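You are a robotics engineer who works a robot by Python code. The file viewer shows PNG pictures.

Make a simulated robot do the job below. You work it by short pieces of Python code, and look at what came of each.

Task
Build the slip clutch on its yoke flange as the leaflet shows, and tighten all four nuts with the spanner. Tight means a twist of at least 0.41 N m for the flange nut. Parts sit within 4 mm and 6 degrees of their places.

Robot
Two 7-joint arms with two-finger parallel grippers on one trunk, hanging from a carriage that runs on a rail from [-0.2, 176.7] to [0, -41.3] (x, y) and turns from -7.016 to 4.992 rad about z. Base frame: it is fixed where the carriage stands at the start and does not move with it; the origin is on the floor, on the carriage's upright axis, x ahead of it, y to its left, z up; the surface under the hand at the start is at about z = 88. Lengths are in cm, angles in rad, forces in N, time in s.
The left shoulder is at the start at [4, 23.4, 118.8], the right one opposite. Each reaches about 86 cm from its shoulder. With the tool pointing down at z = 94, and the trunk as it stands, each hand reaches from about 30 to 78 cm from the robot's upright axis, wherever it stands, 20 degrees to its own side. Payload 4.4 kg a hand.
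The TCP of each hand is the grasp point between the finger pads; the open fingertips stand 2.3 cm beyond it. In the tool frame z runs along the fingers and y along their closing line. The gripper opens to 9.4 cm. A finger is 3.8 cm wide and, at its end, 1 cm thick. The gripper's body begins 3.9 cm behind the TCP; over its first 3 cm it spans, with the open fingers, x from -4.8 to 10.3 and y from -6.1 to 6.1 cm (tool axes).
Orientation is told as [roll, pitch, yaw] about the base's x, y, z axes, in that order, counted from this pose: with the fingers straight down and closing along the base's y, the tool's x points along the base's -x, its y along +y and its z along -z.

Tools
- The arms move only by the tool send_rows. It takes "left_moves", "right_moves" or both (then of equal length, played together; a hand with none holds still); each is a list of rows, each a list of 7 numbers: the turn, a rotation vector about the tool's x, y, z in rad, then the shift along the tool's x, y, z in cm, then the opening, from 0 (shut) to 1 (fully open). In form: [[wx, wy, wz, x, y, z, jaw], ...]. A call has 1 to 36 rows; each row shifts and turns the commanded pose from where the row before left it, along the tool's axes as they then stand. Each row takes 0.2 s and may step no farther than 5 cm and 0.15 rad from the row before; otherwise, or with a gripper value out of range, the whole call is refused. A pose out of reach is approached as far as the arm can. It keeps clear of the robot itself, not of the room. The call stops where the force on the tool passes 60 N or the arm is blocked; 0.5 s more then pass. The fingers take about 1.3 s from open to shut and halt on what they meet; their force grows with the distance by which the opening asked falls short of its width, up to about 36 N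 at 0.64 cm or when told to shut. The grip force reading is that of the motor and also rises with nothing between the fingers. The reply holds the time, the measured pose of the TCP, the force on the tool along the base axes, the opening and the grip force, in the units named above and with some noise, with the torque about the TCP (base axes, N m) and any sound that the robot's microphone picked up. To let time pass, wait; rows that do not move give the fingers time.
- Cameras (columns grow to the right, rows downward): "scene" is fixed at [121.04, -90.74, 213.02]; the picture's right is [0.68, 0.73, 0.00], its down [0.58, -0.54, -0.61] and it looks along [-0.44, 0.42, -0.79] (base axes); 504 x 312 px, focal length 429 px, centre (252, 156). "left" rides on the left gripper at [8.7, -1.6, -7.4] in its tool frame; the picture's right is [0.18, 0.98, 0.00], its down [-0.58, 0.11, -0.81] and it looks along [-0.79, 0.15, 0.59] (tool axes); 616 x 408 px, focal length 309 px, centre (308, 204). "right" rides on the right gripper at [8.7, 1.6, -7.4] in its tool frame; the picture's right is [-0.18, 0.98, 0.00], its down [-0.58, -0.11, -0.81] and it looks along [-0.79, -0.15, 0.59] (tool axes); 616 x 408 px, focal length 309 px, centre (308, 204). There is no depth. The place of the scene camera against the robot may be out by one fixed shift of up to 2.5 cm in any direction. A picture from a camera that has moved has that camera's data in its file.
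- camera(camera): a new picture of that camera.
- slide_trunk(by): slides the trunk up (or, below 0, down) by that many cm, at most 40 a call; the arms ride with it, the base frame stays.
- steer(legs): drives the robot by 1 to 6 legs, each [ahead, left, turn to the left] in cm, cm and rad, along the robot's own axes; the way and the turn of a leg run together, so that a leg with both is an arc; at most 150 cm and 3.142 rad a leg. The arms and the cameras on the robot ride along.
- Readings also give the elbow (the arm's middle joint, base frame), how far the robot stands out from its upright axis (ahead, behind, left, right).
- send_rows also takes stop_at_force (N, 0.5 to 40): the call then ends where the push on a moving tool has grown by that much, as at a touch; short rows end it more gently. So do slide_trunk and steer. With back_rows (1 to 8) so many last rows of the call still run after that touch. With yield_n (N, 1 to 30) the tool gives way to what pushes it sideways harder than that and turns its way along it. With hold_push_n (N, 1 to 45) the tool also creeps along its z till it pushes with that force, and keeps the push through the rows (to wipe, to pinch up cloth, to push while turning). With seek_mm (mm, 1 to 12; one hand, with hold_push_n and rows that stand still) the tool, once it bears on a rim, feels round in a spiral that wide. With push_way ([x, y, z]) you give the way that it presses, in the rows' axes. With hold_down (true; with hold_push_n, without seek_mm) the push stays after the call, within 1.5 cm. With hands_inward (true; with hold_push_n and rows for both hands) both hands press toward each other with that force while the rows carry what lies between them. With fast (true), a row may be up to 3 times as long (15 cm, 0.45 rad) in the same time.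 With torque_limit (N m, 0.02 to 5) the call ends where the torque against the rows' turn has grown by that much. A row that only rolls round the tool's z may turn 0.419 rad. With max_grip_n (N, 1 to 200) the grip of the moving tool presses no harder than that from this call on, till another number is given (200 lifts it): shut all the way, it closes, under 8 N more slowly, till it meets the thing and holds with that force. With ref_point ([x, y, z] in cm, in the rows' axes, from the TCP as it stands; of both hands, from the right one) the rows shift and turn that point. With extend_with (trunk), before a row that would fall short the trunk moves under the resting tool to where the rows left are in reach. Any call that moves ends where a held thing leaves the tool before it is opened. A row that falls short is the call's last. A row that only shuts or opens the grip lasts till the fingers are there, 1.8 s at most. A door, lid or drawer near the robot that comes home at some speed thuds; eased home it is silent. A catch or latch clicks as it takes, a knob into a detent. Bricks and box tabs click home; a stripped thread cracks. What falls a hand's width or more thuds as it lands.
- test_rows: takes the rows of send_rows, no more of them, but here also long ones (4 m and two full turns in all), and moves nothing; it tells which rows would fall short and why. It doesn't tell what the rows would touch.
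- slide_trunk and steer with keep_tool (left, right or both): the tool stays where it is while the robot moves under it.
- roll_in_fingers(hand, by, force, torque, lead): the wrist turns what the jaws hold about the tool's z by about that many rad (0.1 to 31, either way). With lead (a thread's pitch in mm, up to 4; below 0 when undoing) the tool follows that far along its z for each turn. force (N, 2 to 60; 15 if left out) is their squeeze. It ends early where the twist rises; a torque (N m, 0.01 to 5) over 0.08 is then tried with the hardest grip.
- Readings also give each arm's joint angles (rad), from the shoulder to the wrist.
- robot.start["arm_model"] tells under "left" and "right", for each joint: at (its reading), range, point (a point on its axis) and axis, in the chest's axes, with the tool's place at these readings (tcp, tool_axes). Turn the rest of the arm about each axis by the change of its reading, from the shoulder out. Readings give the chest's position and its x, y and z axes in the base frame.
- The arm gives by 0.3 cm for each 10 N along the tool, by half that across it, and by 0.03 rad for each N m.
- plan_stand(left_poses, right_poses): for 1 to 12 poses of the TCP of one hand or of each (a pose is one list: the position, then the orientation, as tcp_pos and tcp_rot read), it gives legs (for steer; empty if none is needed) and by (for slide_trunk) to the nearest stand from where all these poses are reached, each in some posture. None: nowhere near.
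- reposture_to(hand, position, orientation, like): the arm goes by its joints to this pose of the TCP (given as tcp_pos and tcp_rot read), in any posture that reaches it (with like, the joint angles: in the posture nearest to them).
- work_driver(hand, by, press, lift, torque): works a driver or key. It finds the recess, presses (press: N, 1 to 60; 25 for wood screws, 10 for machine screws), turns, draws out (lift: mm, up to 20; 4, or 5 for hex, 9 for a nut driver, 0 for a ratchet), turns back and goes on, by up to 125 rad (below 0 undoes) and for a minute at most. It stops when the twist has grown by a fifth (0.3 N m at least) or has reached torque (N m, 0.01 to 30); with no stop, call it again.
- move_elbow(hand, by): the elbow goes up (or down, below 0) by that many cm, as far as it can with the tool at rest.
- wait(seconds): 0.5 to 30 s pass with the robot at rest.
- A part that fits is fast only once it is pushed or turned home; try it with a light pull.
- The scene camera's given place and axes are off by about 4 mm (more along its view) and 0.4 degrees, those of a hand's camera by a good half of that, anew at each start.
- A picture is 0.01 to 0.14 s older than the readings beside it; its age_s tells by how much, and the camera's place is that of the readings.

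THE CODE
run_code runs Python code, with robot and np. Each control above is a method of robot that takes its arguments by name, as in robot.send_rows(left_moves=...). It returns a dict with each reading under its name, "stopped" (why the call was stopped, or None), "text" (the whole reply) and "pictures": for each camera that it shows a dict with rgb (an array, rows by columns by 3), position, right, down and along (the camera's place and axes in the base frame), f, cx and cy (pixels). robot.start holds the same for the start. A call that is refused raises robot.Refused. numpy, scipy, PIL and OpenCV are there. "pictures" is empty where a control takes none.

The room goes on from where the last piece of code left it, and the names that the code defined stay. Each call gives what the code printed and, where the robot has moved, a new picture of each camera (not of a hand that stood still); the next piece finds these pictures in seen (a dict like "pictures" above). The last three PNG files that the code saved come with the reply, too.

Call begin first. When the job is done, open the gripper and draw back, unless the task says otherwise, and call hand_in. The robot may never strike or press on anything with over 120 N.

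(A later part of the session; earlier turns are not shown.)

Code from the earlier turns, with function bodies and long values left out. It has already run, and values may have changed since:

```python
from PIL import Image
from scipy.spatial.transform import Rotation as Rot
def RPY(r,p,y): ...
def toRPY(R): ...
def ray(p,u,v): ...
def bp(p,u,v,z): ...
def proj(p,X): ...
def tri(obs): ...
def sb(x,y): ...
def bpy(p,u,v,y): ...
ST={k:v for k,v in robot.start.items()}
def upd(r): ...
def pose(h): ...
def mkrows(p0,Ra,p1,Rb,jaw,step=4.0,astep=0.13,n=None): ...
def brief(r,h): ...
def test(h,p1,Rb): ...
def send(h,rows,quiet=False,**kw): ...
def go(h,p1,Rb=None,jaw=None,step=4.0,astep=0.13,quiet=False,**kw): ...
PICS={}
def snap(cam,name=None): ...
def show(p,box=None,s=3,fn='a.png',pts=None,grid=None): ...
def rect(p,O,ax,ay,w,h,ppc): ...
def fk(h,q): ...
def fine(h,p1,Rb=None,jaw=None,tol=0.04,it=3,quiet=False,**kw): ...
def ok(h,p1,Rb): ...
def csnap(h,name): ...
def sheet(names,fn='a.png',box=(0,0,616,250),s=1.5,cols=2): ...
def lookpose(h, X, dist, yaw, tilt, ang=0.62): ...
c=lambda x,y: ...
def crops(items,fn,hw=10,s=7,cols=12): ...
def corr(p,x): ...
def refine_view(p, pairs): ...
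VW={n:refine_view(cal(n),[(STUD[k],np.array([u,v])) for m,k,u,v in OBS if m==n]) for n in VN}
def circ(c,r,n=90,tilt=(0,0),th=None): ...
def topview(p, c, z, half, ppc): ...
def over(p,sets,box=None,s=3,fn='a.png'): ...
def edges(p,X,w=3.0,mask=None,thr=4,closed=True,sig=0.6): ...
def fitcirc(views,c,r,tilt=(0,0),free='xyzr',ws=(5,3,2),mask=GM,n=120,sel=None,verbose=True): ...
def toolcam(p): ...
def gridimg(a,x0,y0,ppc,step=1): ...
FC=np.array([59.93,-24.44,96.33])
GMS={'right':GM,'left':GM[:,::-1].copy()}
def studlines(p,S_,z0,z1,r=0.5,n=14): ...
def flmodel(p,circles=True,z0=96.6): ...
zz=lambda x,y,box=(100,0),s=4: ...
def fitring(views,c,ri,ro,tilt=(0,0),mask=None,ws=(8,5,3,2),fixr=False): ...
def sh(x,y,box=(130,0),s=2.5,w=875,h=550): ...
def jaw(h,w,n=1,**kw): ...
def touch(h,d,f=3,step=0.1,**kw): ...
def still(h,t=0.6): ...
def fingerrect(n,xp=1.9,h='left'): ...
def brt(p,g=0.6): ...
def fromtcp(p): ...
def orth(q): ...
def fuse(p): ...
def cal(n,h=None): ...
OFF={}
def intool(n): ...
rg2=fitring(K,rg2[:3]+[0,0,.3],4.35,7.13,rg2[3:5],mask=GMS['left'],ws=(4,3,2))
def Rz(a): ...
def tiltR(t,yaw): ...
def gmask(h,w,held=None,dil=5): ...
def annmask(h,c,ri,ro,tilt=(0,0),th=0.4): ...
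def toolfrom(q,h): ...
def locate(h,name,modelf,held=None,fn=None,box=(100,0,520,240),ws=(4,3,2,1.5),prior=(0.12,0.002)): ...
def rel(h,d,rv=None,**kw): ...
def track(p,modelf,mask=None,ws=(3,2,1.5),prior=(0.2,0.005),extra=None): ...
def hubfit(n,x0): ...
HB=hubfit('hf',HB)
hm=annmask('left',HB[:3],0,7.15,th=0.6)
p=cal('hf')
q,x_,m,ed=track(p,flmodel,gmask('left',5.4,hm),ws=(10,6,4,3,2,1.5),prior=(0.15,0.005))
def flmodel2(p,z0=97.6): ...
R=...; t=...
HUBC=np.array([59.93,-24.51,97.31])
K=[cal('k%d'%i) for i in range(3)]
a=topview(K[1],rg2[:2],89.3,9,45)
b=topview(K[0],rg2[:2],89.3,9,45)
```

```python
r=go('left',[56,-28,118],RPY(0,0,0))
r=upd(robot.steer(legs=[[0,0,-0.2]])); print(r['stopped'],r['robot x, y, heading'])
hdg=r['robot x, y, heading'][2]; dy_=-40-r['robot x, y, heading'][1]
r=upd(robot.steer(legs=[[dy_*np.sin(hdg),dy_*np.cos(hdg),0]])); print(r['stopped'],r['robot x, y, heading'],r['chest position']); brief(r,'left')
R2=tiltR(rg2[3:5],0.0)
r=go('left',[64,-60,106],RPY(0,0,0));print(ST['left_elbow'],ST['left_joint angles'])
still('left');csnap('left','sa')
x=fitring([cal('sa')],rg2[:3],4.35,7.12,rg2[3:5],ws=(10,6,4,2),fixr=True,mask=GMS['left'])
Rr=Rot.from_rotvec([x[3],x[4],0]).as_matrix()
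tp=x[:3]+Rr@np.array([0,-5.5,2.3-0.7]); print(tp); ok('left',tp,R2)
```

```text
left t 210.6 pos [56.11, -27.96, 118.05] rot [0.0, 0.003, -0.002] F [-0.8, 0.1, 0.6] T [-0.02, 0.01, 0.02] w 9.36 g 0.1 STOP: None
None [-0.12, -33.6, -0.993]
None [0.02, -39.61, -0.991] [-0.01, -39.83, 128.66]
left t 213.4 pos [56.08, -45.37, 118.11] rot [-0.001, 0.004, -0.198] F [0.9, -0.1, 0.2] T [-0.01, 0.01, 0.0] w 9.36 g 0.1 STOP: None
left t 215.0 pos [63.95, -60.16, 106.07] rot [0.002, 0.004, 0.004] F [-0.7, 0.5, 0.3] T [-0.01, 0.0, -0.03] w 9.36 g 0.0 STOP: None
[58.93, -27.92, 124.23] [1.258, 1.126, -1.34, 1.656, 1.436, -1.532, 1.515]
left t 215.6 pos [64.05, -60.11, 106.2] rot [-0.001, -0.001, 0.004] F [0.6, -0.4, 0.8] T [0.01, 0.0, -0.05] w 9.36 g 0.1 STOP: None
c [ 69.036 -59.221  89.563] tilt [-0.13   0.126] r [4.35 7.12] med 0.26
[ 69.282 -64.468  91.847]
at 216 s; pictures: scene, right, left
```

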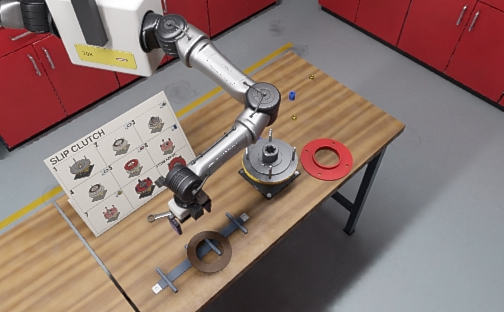

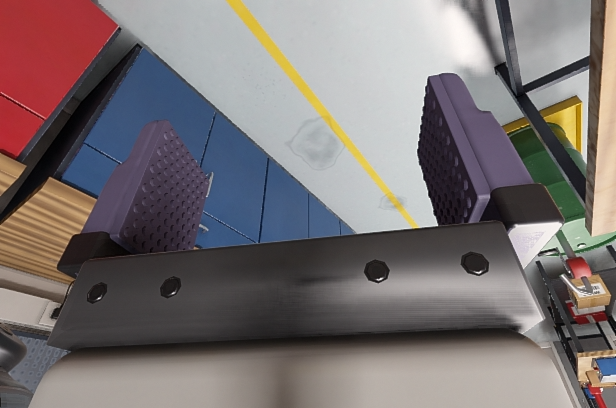

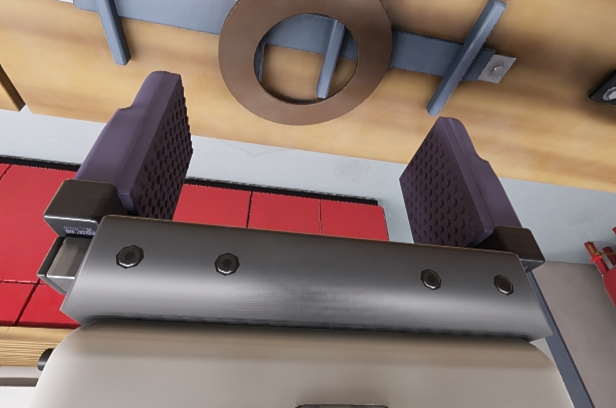

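```python
rg2b=x.copy(); Rr=Rot.from_rotvec([x[3],x[4],0]).as_matrix()
R2=tiltR(x[3:5],-np.pi/4)
tp=x[:3]-5.5*R2[:,1]-(2.3-0.7)*R2[:,2]
r=go('left',tp-5*R2[:,2],R2,jaw=4.6/9.4)
r=go('left',tp-1.8*R2[:,2],R2,step=1.5); print(ST['left_elbow'])
still('left');csnap('left','sb')
y=fitring([intool('sb')],[0,5.5,3.4],4.35,7.12,ws=(12,8,4,2),fixr=True,mask=gmask('left',4.6))
over(intool('sb'),[circ(y[:3],y[5+j],90,y[3:5]) for j in range(2)],(0,0,616,260),3)
```

```text
left t 217.4 pos [65.85, -62.16, 96.65] rot [-0.186, -0.001, -0.786] F [0.8, 0.0, 0.6] T [0.0, -0.01, -0.01] w 4.58 g 0.0 STOP: None
left t 218.4 pos [65.66, -62.6, 94.01] rot [-0.178, -0.001, -0.785] F [-0.7, 0.2, -0.4] T [0.02, -0.03, 0.0] w 4.58 g 0.0 STOP: None
[58.24, -30.49, 119.33]
left t 219.0 pos [65.66, -62.61, 94.01] rot [-0.177, -0.001, -0.785] F [0.1, 0.3, 0.2] T [0.01, -0.02, 0.0] w 4.58 g 0.0 STOP: None
c [0.205 5.597 3.377] tilt [ 0.001 -0.009] r [4.35 7.12] med 0.43
at 219 s; pictures: scene, left, a.png
```

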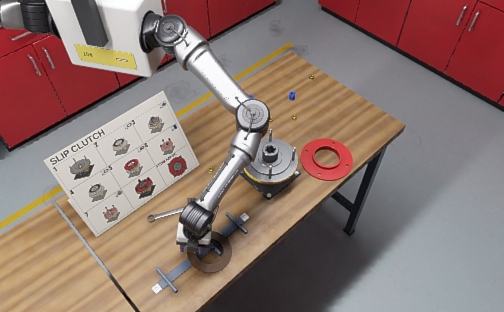

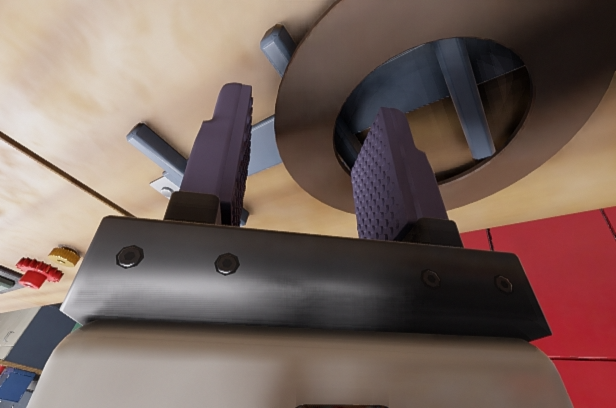

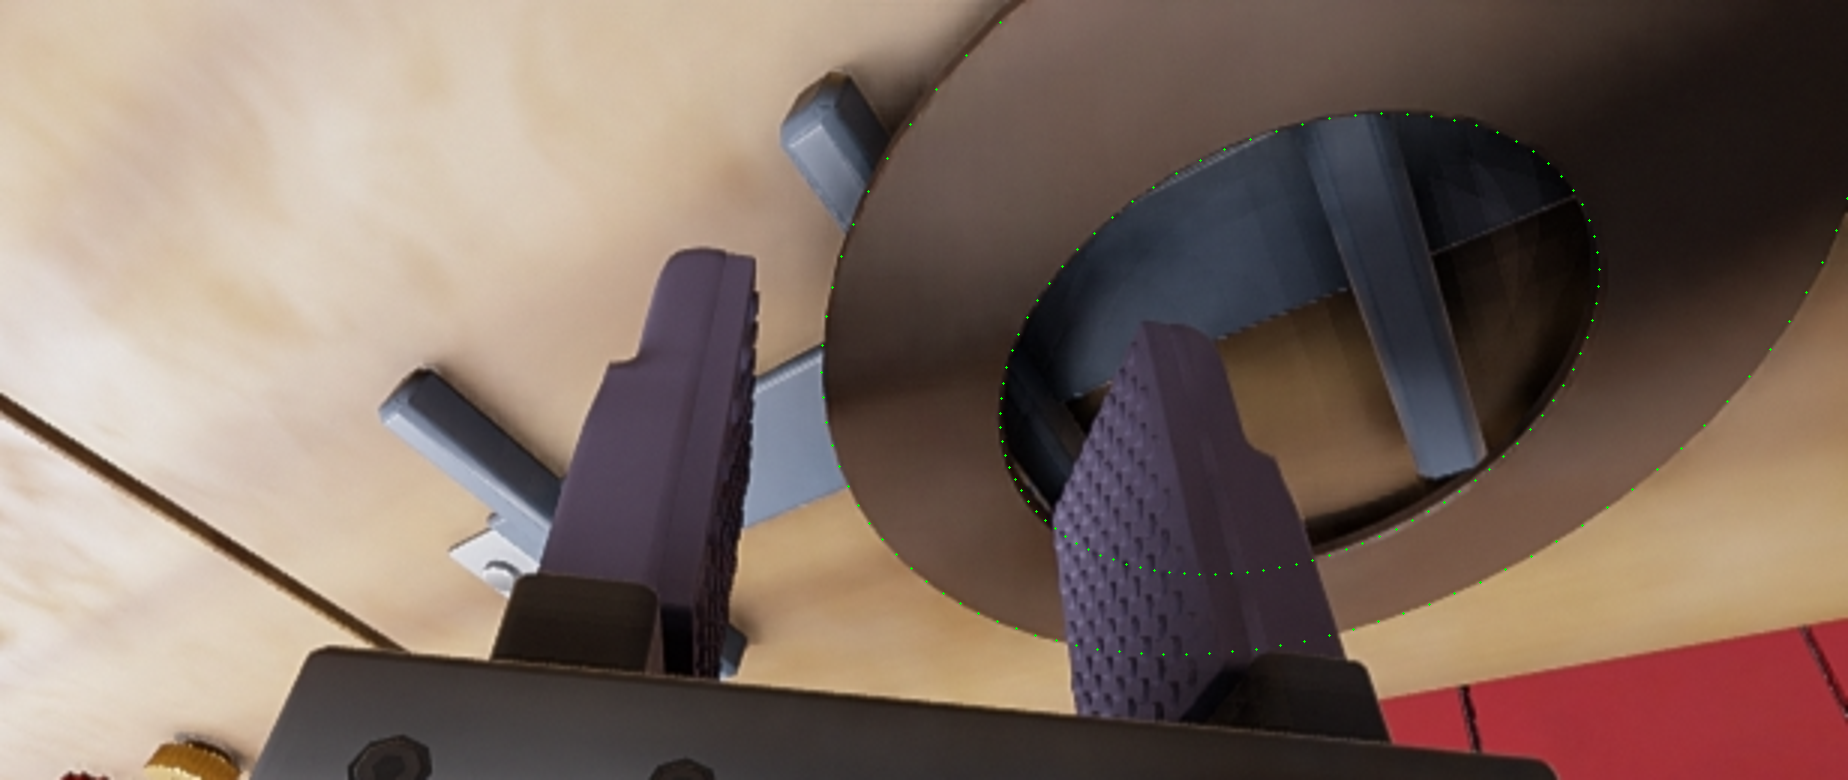

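```python
p,R=pose('left')
r=touch('left',R@np.array([0.2,0.07,1.8]),f=4,step=0.15)
r=jaw('left',3.6,1)
r=jaw('left',0,2,max_grip_n=15)
r=rel('left',[0,0,2.5],step=0.4); still('left');csnap('left','sc')
y=fitring([intool('sc')],[0,5.5,1.6],4.35,7.12,ws=(12,8,4,2),fixr=True,mask=gmask('left',3.2))
over(intool('sc'),[circ(y[:3],y[5+j],90,y[3:5]) for j in range(2)],(0,0,616,260),3)
```

```text
left t 221.9 pos [65.43, -62.6, 92.18] rot [-0.177, -0.001, -0.785] F [0.0, -0.3, 0.0] T [0.0, -0.03, -0.01] w 4.58 g 0.0 STOP: None
left t 222.7 pos [65.43, -62.59, 92.17] rot [-0.178, -0.001, -0.785] F [-0.4, 0.3, -0.2] T [0.01, 0.0, 0.0] w 3.59 g 0.0 STOP: None
left t 223.9 pos [65.43, -62.59, 92.17] rot [-0.178, -0.001, -0.785] F [-0.5, 0.8, 0.3] T [0.01, -0.01, -0.02] w 3.16 g 12.0 STOP: None
left t 225.6 pos [65.46, -62.57, 94.65] rot [-0.178, -0.001, -0.785] F [0.0, -0.4, -1.2] T [-0.05, 0.03, -0.02] w 3.15 g 13.7 STOP: None
left t 226.2 pos [65.46, -62.57, 94.63] rot [-0.178, -0.001, -0.785] F [-0.1, -0.1, 0.3] T [-0.04, 0.01, 0.05] w 3.15 g 14.2 STOP: None
c [0.159 5.508 1.446] tilt [-0.003 -0.019] r [4.35 7.12] med 0.32
at 226 s; pictures: scene, left, a.png
```

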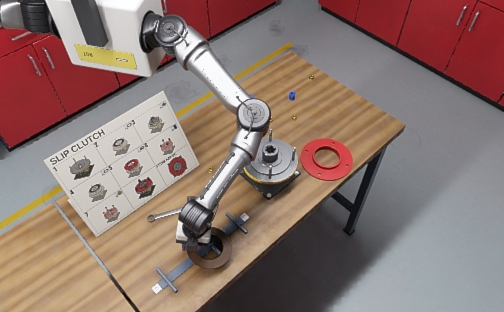

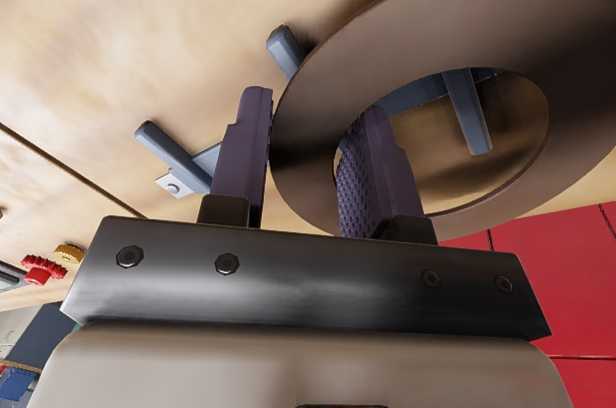

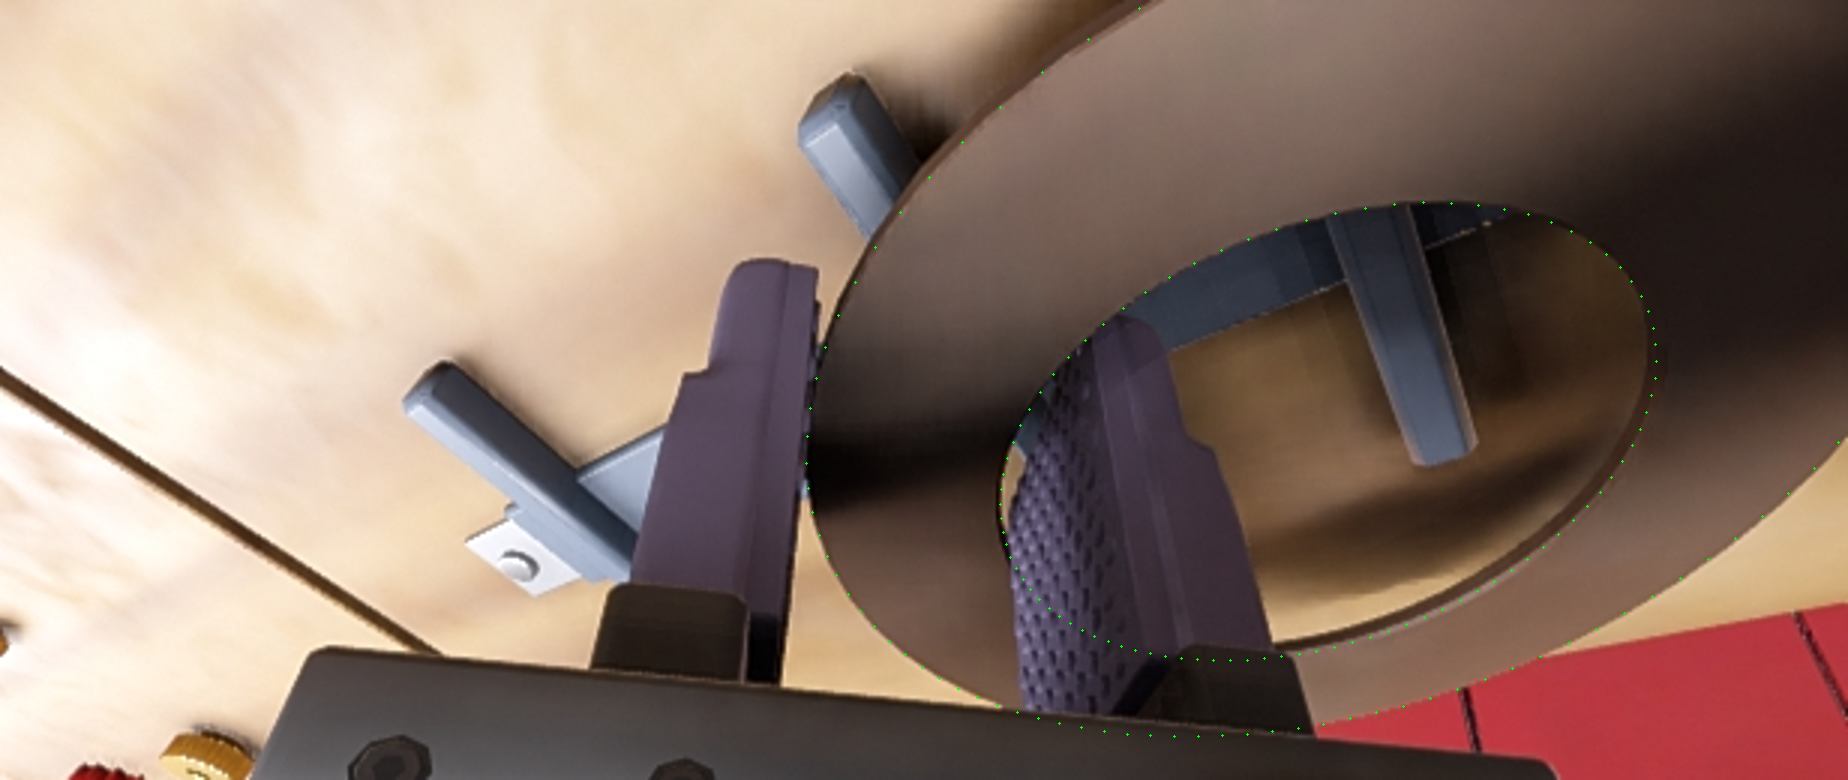

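```python
R3=RPY(0,0,-np.pi/2); RC=np.array([67.15,-60.3,89.65])
t=RC-R3@y[:3]
r=go('left',t+[0,0,3.5],R3,step=1.5,astep=0.08)
r=go('left',t+[0,0,1.0],R3,step=1.0); still('left');csnap('left','sd')
y=fitring([intool('sd')],y[:3],4.35,7.12,y[3:5],ws=(6,4,2),fixr=True,mask=gmask('left',3.2))
rods=[np.array([[xx,yy,89.25] for xx in np.linspace(62.2,72.1,40)]) for yy in(-57.3,-63.35)]
over(cal('sd'),rods,(0,0,616,260),3)
```

```text
left t 228.9 pos [61.69, -60.47, 94.66] rot [0.0, 0.002, -1.574] F [-0.5, -0.6, -0.3] T [0.0, 0.04, 0.0] w 3.15 g 13.7 STOP: None
left t 230.1 pos [61.49, -60.47, 92.13] rot [0.004, -0.004, -1.573] F [-0.3, -0.3, 0.1] T [-0.02, 0.05, 0.02] w 3.15 g 13.9 STOP: None
left t 230.7 pos [61.51, -60.46, 92.11] rot [0.004, -0.004, -1.573] F [0.5, -0.4, -0.8] T [-0.01, 0.02, 0.0] w 3.15 g 13.5 STOP: None
c [0.167 5.492 1.431] tilt [-0.003 -0.014] r [4.35 7.12] med 0.33
at 231 s; pictures: scene, left, a.png
```

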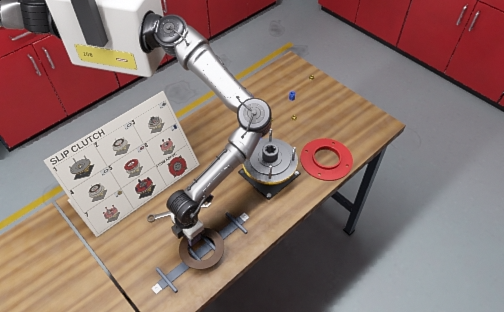

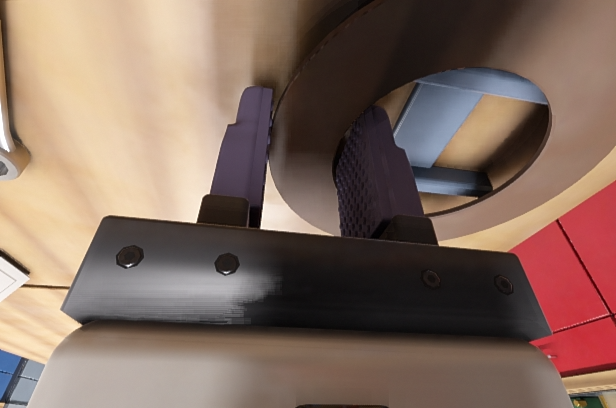

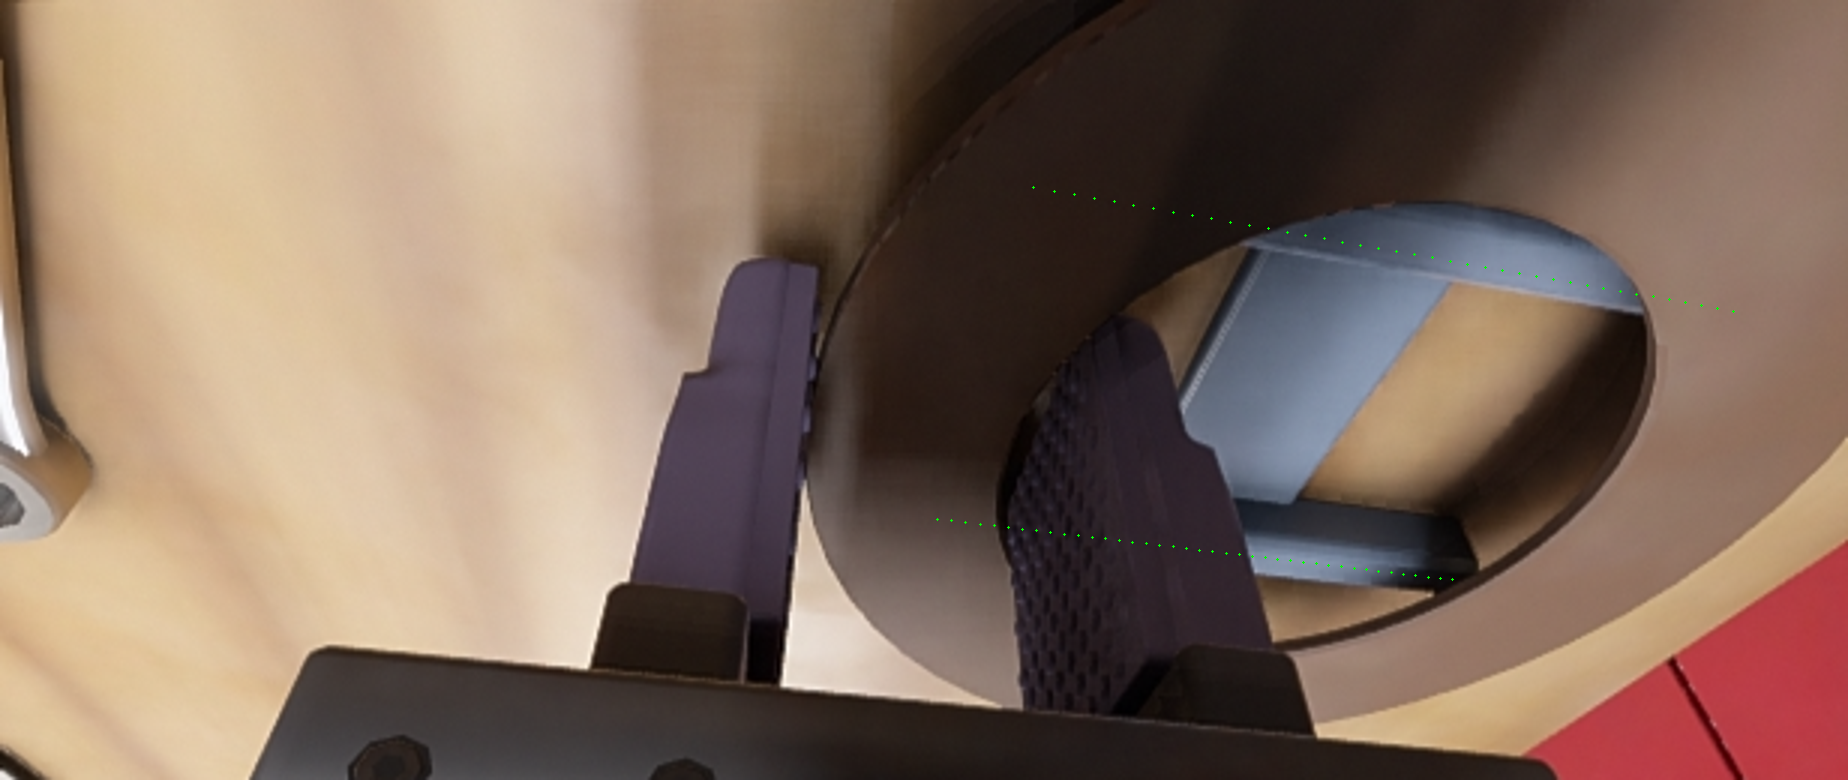

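```python
r=rel('left',[0.1,0.1,-0.3])
r=touch('left',[0,0,-1.2],f=2.5,step=0.05)
r=jaw('left',4.2,2,max_grip_n=200)
r=rel('left',[0,0,2.5],step=1)
p,R=pose('left')
r=go('left',[p[0]+5.5,p[1],p[2]],R3); still('left');csnap('left','se')
y=fitring([intool('se')],[0.15,0,3.9],4.35,7.12,ws=(12,8,4,2),fixr=True,mask=gmask('left',4.2))
over(intool('se'),[circ(y[:3],y[5+j],90,y[3:5]) for j in range(2)],(0,0,616,260),3)
```

```text
left t 231.3 pos [61.6, -60.38, 91.78] rot [0.004, -0.004, -1.573] F [0.6, 0.0, -0.7] T [0.0, 0.02, -0.01] w 3.15 g 14.3 STOP: None
left t 234.0 pos [61.76, -60.38, 91.4] rot [0.004, -0.002, -1.573] F [0.4, -0.2, 0.0] T [0.03, 0.06, 0.0] w 3.15 g 14.0 STOP: stopped in row 11 (left hand): the force on the tool changed by as much as was asked; the commanded pose now lies on the row's line, as far along as the tool got
left t 235.0 pos [61.72, -60.36, 91.4] rot [0.004, -0.002, -1.573] F [0.3, 0.6, 0.6] T [0.0, -0.01, -0.01] w 4.22 g 0.1 STOP: None
left t 236.1 pos [61.74, -60.41, 93.83] rot [0.004, -0.002, -1.573] F [0.2, 0.5, 0.6] T [0.02, -0.02, 0.01] w 4.22 g 0.1 STOP: None
left t 236.9 pos [67.31, -60.27, 93.8] rot [-0.004, 0.006, -1.573] F [-0.8, -0.7, 0.0] T [0.03, 0.01, 0.02] w 4.22 g 0.0 STOP: None
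left t 237.5 pos [67.27, -60.25, 93.78] rot [-0.002, 0.006, -1.573] F [-0.1, -0.5, 0.0] T [0.0, -0.08, 0.0] w 4.22 g 0.0 STOP: None
c [ 0.149 -0.186  3.932] tilt [-0.002 -0.005] r [4.35 7.12] med 0.37
at 237 s; pictures: scene, left, a.png
```

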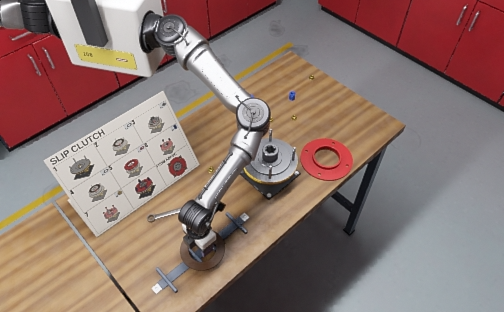

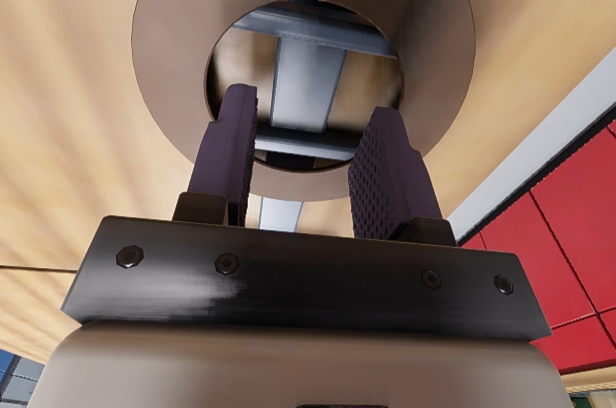

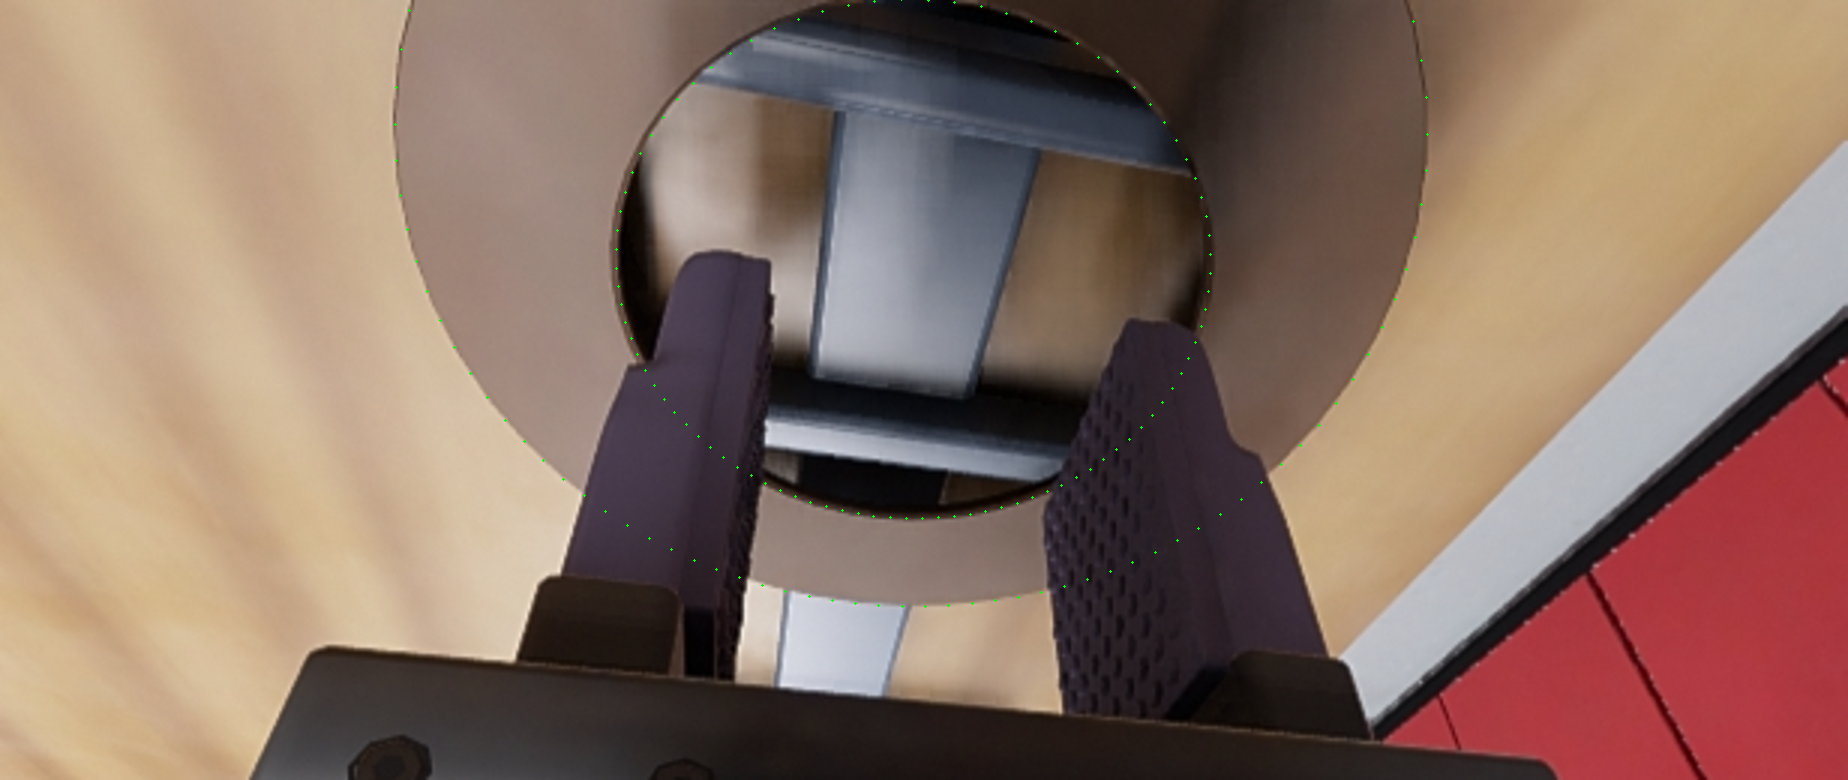

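```python
p,R=pose('left')
r=touch('left',R@np.array([0.08,-0.18,2.38]),f=4,step=0.2)
for w in (5.2,5.9,6.3): r=jaw('left',w,3)
r=rel('left',[0,0,2.5],step=0.4); still('left');csnap('left','sf')
RH=fitring([intool('sf')],[0.08,0,1.55],4.35,7.11,ws=(8,4,2),fixr=True,mask=gmask('left',5.9))
```

```text
left t 240.2 pos [66.94, -60.11, 91.37] rot [-0.002, 0.006, -1.571] F [0.1, -0.5, -0.4] T [0.01, -0.02, -0.01] w 4.22 g 0.1 STOP: None
left t 241.4 pos [66.94, -60.12, 91.37] rot [-0.002, 0.006, -1.573] F [0.5, -0.9, -0.5] T [0.03, -0.02, 0.0] w 5.23 g 0.1 STOP: None
left t 242.6 pos [66.97, -60.15, 91.44] rot [-0.004, 0.006, -1.573] F [-0.1, 0.1, 0.0] T [0.03, 0.0, 0.04] w 5.69 g 0.0 STOP: None
left t 248.2 pos [66.96, -60.14, 91.47] rot [0.002, 0.0, -1.572] F [0.1, 0.4, 0.7] T [0.04, 0.02, -0.01] w 5.84 g 0.0 STOP: None
left t 249.9 pos [66.92, -60.12, 93.92] rot [0.004, -0.002, -1.571] F [-0.5, 0.3, -0.1] T [0.02, 0.0, 0.03] w 5.84 g 0.0 STOP: None
left t 250.5 pos [66.91, -60.13, 93.9] rot [0.004, -0.002, -1.572] F [0.5, -0.8, -0.6] T [-0.04, 0.01, 0.0] w 5.84 g 0.0 STOP: None
c [ 0.058 -0.027  1.609] tilt [-0.009  0.037] r [4.35 7.11] med 0.26
at 251 s; pictures: scene, left
```

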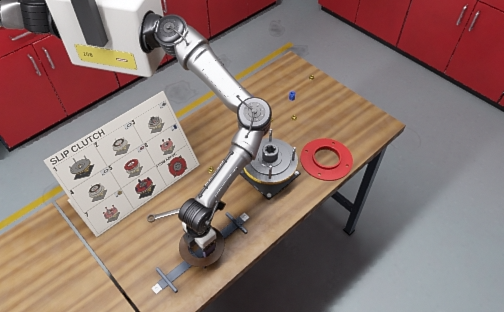

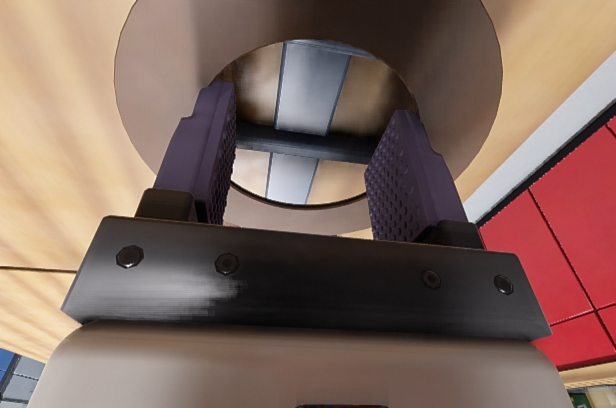

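```python
def hubmodel(p,z0=97.6):
    M=flmodel2(p,z0)
    M.append((circ([*HUBC[:2],101.81],1.91,60),True))
    for l in studlines(p,HUBC,98.2,101.4,2.75,14): M.append((l,False))
    return M
p,R=pose('left')
r=go('left',[p[0],p[1],109],step=2.5)
tg=FC+OFF['left']
r=go('left',[tg[0],tg[1],109],RPY(0,0,0),step=2.2)
r=go('left',[tg[0],tg[1],106.0],RPY(0,0,0),step=1)
hm=annmask('left',RH[:3],4.35,7.11,RH[3:5])
t,R=locate('left','sg',hubmodel,hm,ws=(12,8,5,3,2,1.5),prior=(0.3,0.008))
RH=fitring([intool('sg')],RH[:3],4.35,7.11,RH[3:5],ws=(4,3,2),fixr=True,mask=gmask('left',5.9))
print('tool',t-HUBC,'ring',t+R@RH[:3]-HUBC)
over(VW['sg'],[m[0] for m in hubmodel(VW['sg'])],(0,0,616,240),3,'a.png')
```

```text
left t 252.3 pos [67.17, -60.16, 109.17] rot [0.004, -0.002, -1.572] F [0.1, 0.4, -0.7] T [0.03, 0.04, 0.02] w 5.84 g 0.0 STOP: None
left t 256.1 pos [59.58, -24.23, 108.98] rot [-0.001, 0.01, 0.004] F [0.0, -0.1, -1.9] T [0.0, -0.03, 0.02] w 5.85 g 0.1 STOP: None
left t 257.4 pos [60.15, -24.18, 105.99] rot [0.004, 0.001, 0.002] F [0.9, 0.4, -0.2] T [-0.01, -0.01, -0.02] w 5.84 g 0.0 STOP: None
sg tool(vis) [ 60.246 -24.401 105.737] rpy [ 0.007 -0.003 -0.003] read [ 60.11 -24.15 105.97] res 0.24 n 104
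c [ 0.066 -0.033  1.627] tilt [-0.015  0.034] r [4.35 7.11] med 0.42
tool [0.316 0.109 8.427] ring [0.256 0.088 6.8  ]
at 258 s; pictures: scene, left, a.png
```

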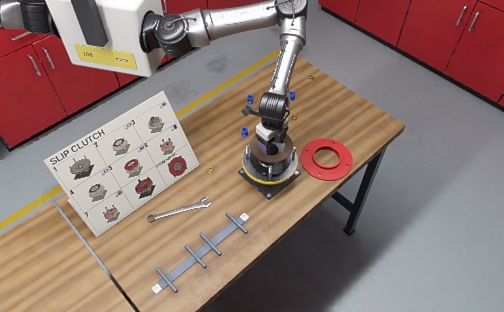

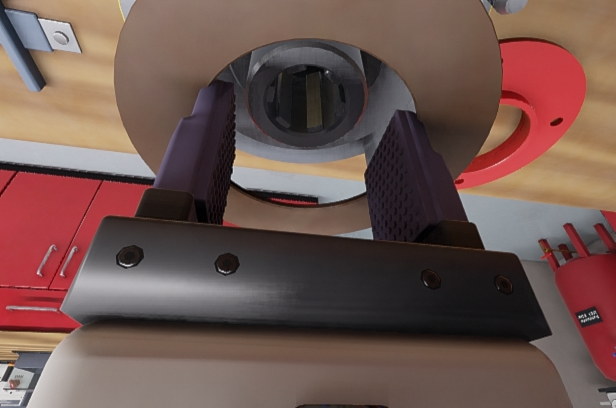

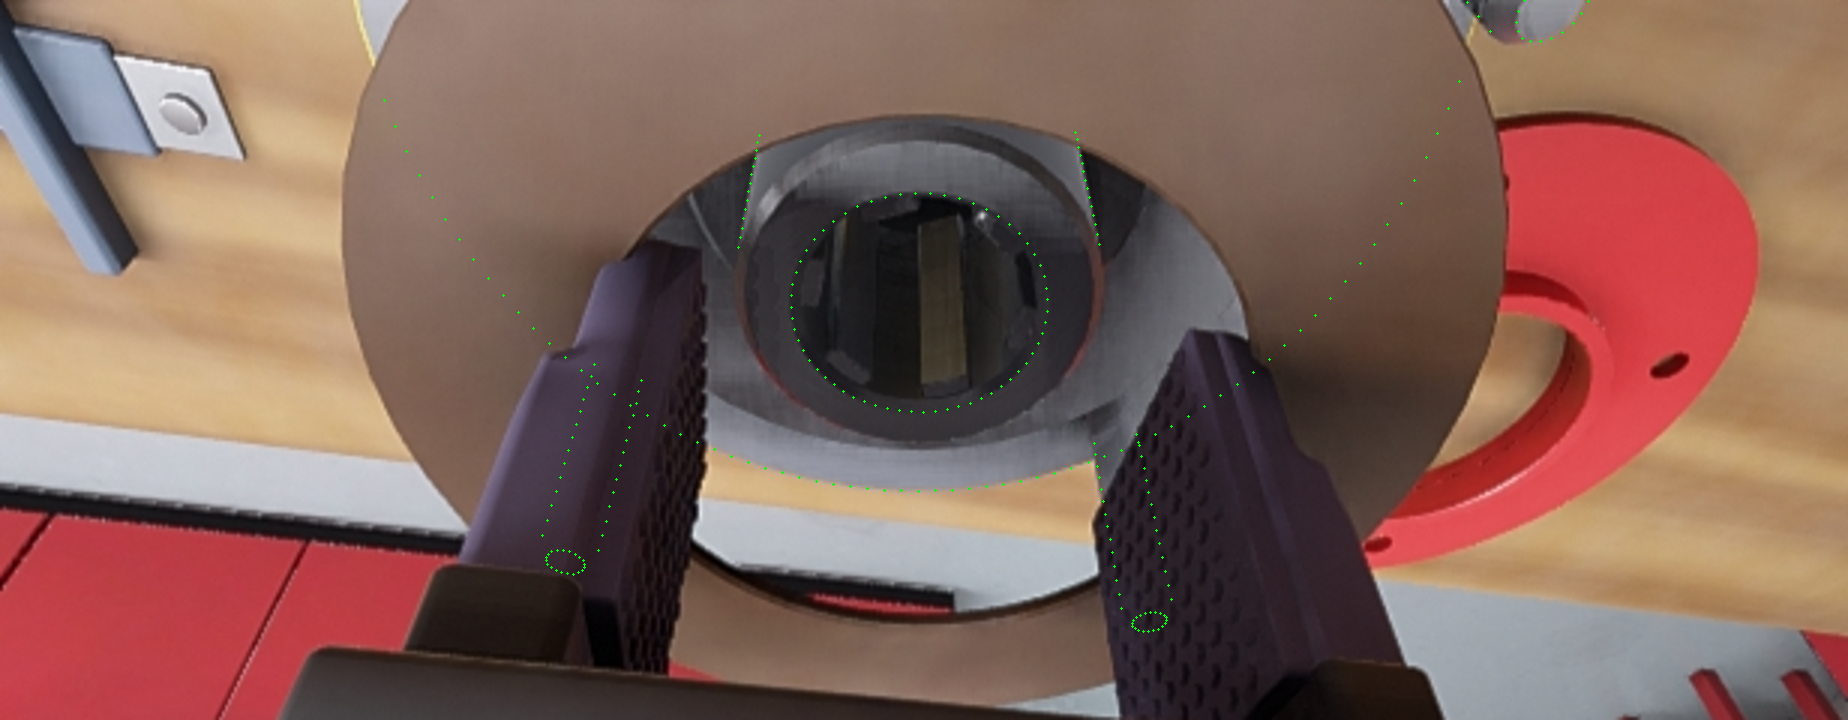

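```python
r=rel('left',[-0.26,-0.08,-0.3])
r=touch('left',[0,0,-1.1],f=3,step=0.2)
t,R=locate('left','sh',hubmodel,hm,ws=(12,8,5,3,2,1.5),prior=(0.3,0.008))
e=t+R@RH[:3]-HUBC;print('tool',t-HUBC,'ring',e)
if np.hypot(*e[:2])>0.05: r=rel('left',[-e[0],-e[1],-0.05])
r=touch('left',[0,0,-3.4],f=3,step=0.12)
t,R=locate('left','si',hubmodel,hm,ws=(12,8,5,3,2,1.5),prior=(0.3,0.008))
RH=fitring([intool('si')],RH[:3],4.35,7.11,RH[3:5],ws=(4,3,2),fixr=True,mask=gmask('left',5.9))
e=t+R@RH[:3]-HUBC;print('tool',t-HUBC,'ring',e)
over(VW['si'],[m[0] for m in hubmodel(VW['si'])],(0,0,616,240),3,'a.png')
```

```text
left t 258.5 pos [59.93, -24.29, 105.73] rot [0.004, -0.001, 0.004] F [-0.5, -1.2, -0.4] T [0.02, 0.03, 0.03] w 5.85 g 0.1 STOP: None
left t 260.2 pos [59.9, -24.45, 104.54] rot [0.004, -0.001, 0.002] F [-0.1, 0.4, -0.1] T [-0.06, 0.05, 0.0] w 5.85 g 0.1 STOP: None
sh tool(vis) [ 59.908 -24.628 104.368] rpy [ 0.006 -0.005 -0.006] read [ 59.91 -24.44 104.53] res 0.21 n 122
tool [-0.022 -0.118  7.058] ring [-0.08  -0.141  5.43 ]
left t 261.1 pos [60.08, -24.31, 104.67] rot [0.004, -0.001, 0.002] F [-0.3, 0.8, -0.5] T [0.0, -0.01, -0.01] w 5.85 g 0.0 STOP: None
left t 267.4 pos [60.03, -24.28, 101.08] rot [0.004, -0.001, 0.002] F [0.2, -0.4, 0.1] T [-0.01, 0.01, 0.02] w 5.85 g 0.1 STOP: None
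si tool(vis) [ 60.054 -24.339 100.828] rpy [ 0.003 -0.002  0.002] read [ 60.02 -24.28 101.09] res 0.25 n 71
c [ 0.061 -0.005  1.487] tilt [-0.003 -0.001] r [4.35 7.11] med 0.23
tool [0.124 0.171 3.518] ring [0.067 0.17  2.031]
at 268 s; pictures: scene, left, a.png
```

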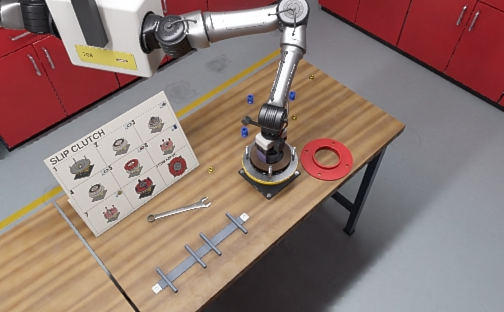

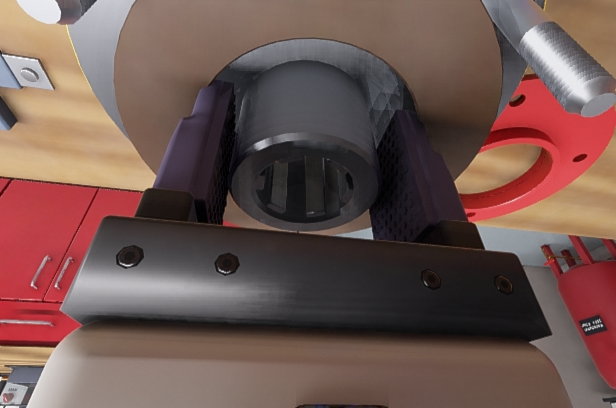

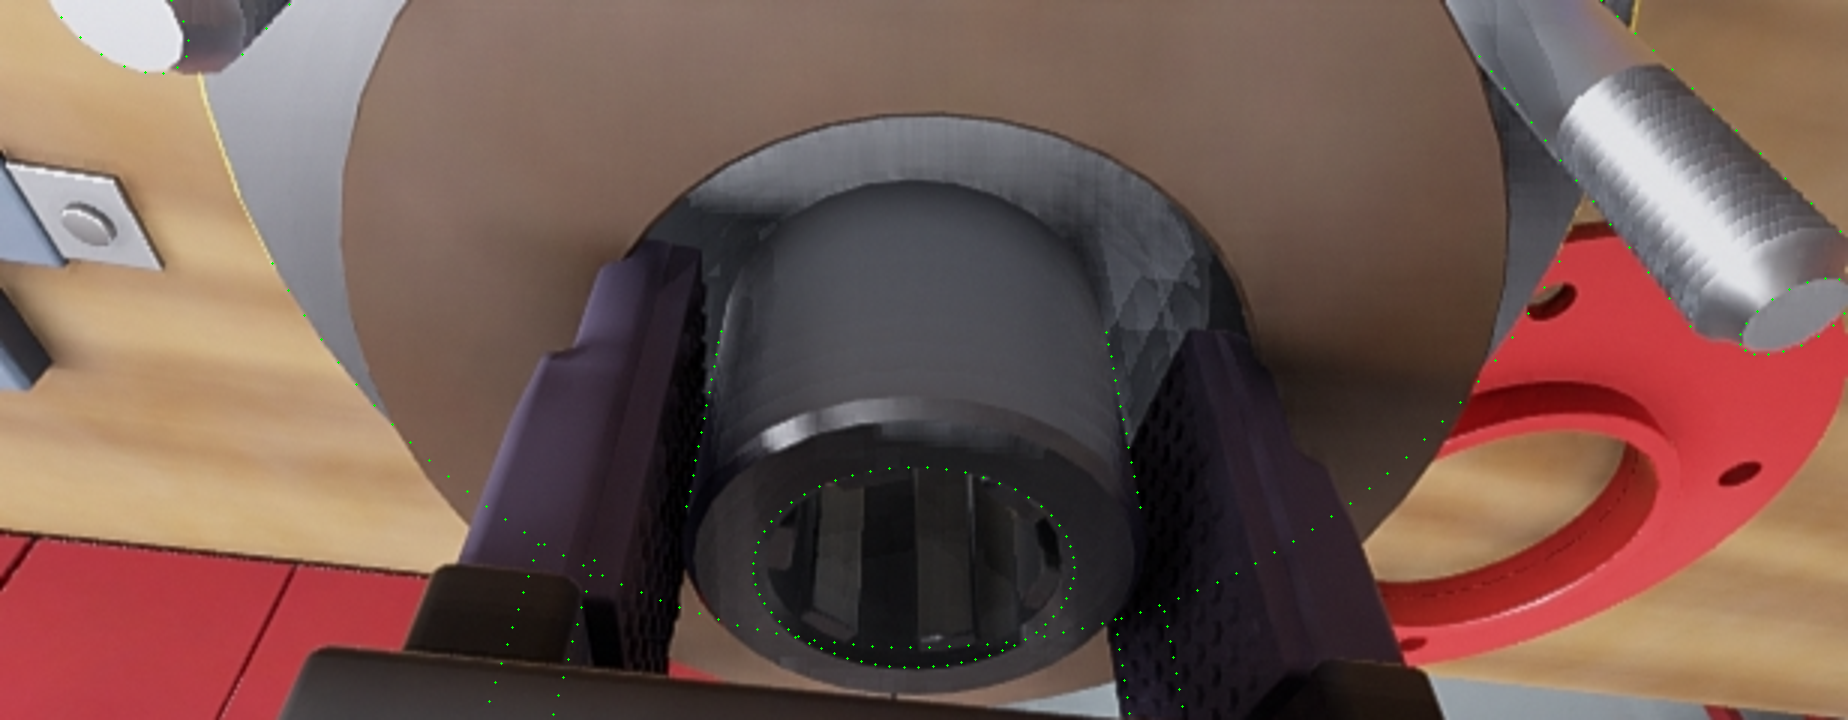

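```python
r=rel('left',[-0.05,-0.12,-0.4])
r=touch('left',[0,0,-1.0],f=3,step=0.05)
t,R=locate('left','sj',hubmodel,hm,ws=(12,8,5,3,2,1.5),prior=(0.3,0.008))
RH=fitring([intool('sj')],RH[:3],4.35,7.11,RH[3:5],ws=(4,3,2),fixr=True,mask=gmask('left',5.9))
e=t+R@RH[:3]-HUBC;print('tool',t-HUBC,'ring',e)
```

```text
left t 268.6 pos [59.85, -24.32, 100.66] rot [0.004, -0.001, 0.004] F [0.4, 0.4, -1.4] T [0.04, 0.03, -0.03] w 5.85 g 0.0 STOP: None
left t 271.6 pos [59.93, -24.36, 100.18] rot [0.002, -0.001, 0.002] F [0.4, 1.0, -0.3] T [-0.02, -0.02, -0.03] w 5.85 g 0.1 STOP: stopped in row 13 (left hand): the force on the tool changed by as much as was asked; the commanded pose now lies on the row's line, as far along as the tool got
sj tool(vis) [ 59.955 -24.556  99.837] rpy [ 0.001  0.002 -0.006] read [ 59.93 -24.36 100.19] res 0.29 n 79
c [ 0.053 -0.041  1.485] tilt [-0.012 -0.006] r [4.35 7.11] med 0.33
tool [ 0.025 -0.046  2.527] ring [-0.03  -0.084  1.042]
at 272 s; pictures: scene, left
```

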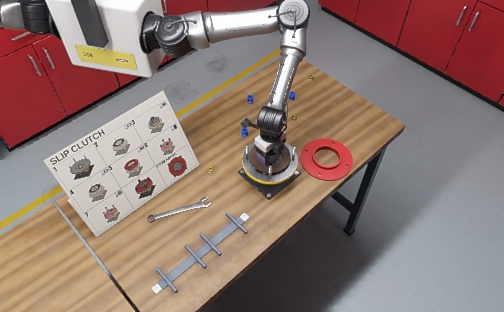

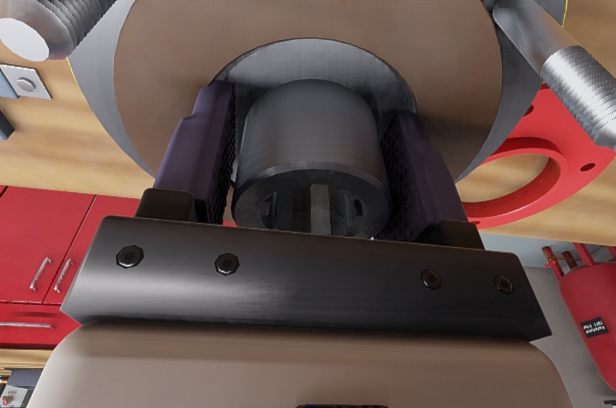

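```python
r=rel('left',[0,0.03,0.06])
r=jaw('left',5.35,6); still('left');csnap('left','sk')
y=fitring([intool('sk')],[0,0,2.2],4.35,7.11,ws=(8,4,3,2),fixr=True,mask=gmask('left',5.5))
```

```text
left t 272.4 pos [59.94, -24.35, 100.18] rot [0.002, 0.001, 0.002] F [-1.0, -1.3, -1.0] T [0.01, -0.04, -0.06] w 5.85 g 0.0 STOP: None
left t 274.1 pos [60.0, -24.22, 100.15] rot [-0.001, 0.001, 0.002] F [1.6, 2.2, -0.2] T [-0.27, 0.25, -0.1] w 5.41 g 36.1 STOP: None
left t 274.6 pos [59.99, -24.23, 100.15] rot [-0.001, 0.0, 0.004] F [2.8, 2.6, 0.0] T [-0.39, 0.3, -0.13] w 5.41 g 35.4 STOP: None
c [ 0.042 -0.052  2.166] tilt [-0.013  0.073] r [4.35 7.11] med 0.49
at 275 s; pictures: scene, left
```

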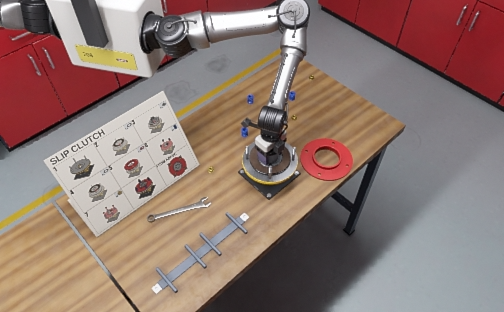

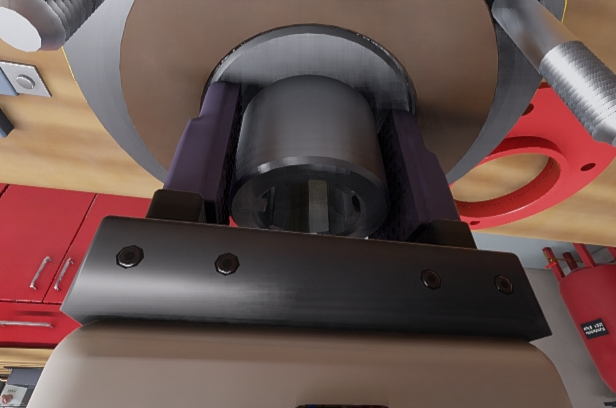

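```python
r=jaw('left',5.68,4)
r=rel('left',[0,0,0.7],step=0.2)
r=jaw('left',7,2)
r=rel('left',[0,0,8],step=2)
for i,(yaw,tilt) in enumerate([(-0.1,-0.1),(-1.6,0.1),(-3.1,-0.15)]):
    t,R=lookpose('left',FC+[0,0,2],28,yaw,tilt)
    if ok('left',t,R):
        r=go('left',t,R,jaw=1.0); t,R=locate('left','sl%d'%i,flmodel2,None,ws=(6,4,3,2,1.5),prior=(0.3,0.01))
        show(PICS['sl%d'%i],(150,0,450,190),5,'abc'[i]+'.png')
y=fitcirc([VW['sl%d'%i] for i in range(3) if 'sl%d'%i in VW],FC+[0,0,1.4],7.11,free='xyzab',ws=(3,2),mask=GMS['left'],sel='far')
```

```text
left t 275.6 pos [59.98, -24.23, 100.15] rot [-0.001, 0.0, 0.004] F [-0.3, 0.2, 0.5] T [0.02, -0.03, 0.02] w 5.67 g 0.1 STOP: None
left t 276.8 pos [60.15, -24.5, 100.91] rot [-0.001, 0.0, 0.004] F [0.1, -0.7, 1.0] T [-0.04, 0.03, -0.02] w 5.67 g 0.1 STOP: None
left t 277.8 pos [60.16, -24.5, 100.91] rot [-0.001, 0.0, 0.004] F [0.1, 0.6, 0.7] T [-0.01, -0.02, 0.0] w 6.99 g 0.1 STOP: None
left t 279.0 pos [59.84, -24.22, 109.01] rot [-0.001, 0.0, 0.004] F [-0.4, 0.7, 0.0] T [-0.02, 0.01, 0.02] w 6.99 g 0.0 STOP: None
left t 280.1 pos [50.91, -24.08, 112.64] rot [0.004, -0.104, -0.098] F [0.3, -0.5, 0.7] T [0.01, 0.02, -0.02] w 9.36 g 0.2 STOP: None
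sl0 tool(vis) [ 50.819 -24.357 112.593] rpy [ 0.003 -0.107 -0.102] read [ 50.93 -24.12 112.64] res 0.22 n 247
left t 283.3 pos [59.82, -18.35, 114.38] rot [-0.002, 0.101, -1.61] F [0.5, 0.5, -0.4] T [0.0, -0.01, 0.02] w 9.36 g 0.1 STOP: None
sl1 tool(vis) [ 59.62  -18.537 114.484] rpy [-0.001  0.102 -1.606] read [ 59.79 -18.37 114.37] res 0.22 n 247
left t 286.6 pos [69.83, -23.6, 112.63] rot [0.003, -0.153, -3.096] F [0.1, 0.0, -0.3] T [-0.03, -0.03, 0.0] w 9.36 g 0.1 STOP: None
sl2 tool(vis) [ 69.688 -23.793 112.494] rpy [ 0.002 -0.151 -3.095] read [ 69.78 -23.59 112.6 ] res 0.22 n 251
c [ 59.892 -24.471  97.742] r 7.110 tilt [0.002 0.001] n 204 med 0.23
at 287 s; pictures: scene, left, a.png, b.png, c.png
```

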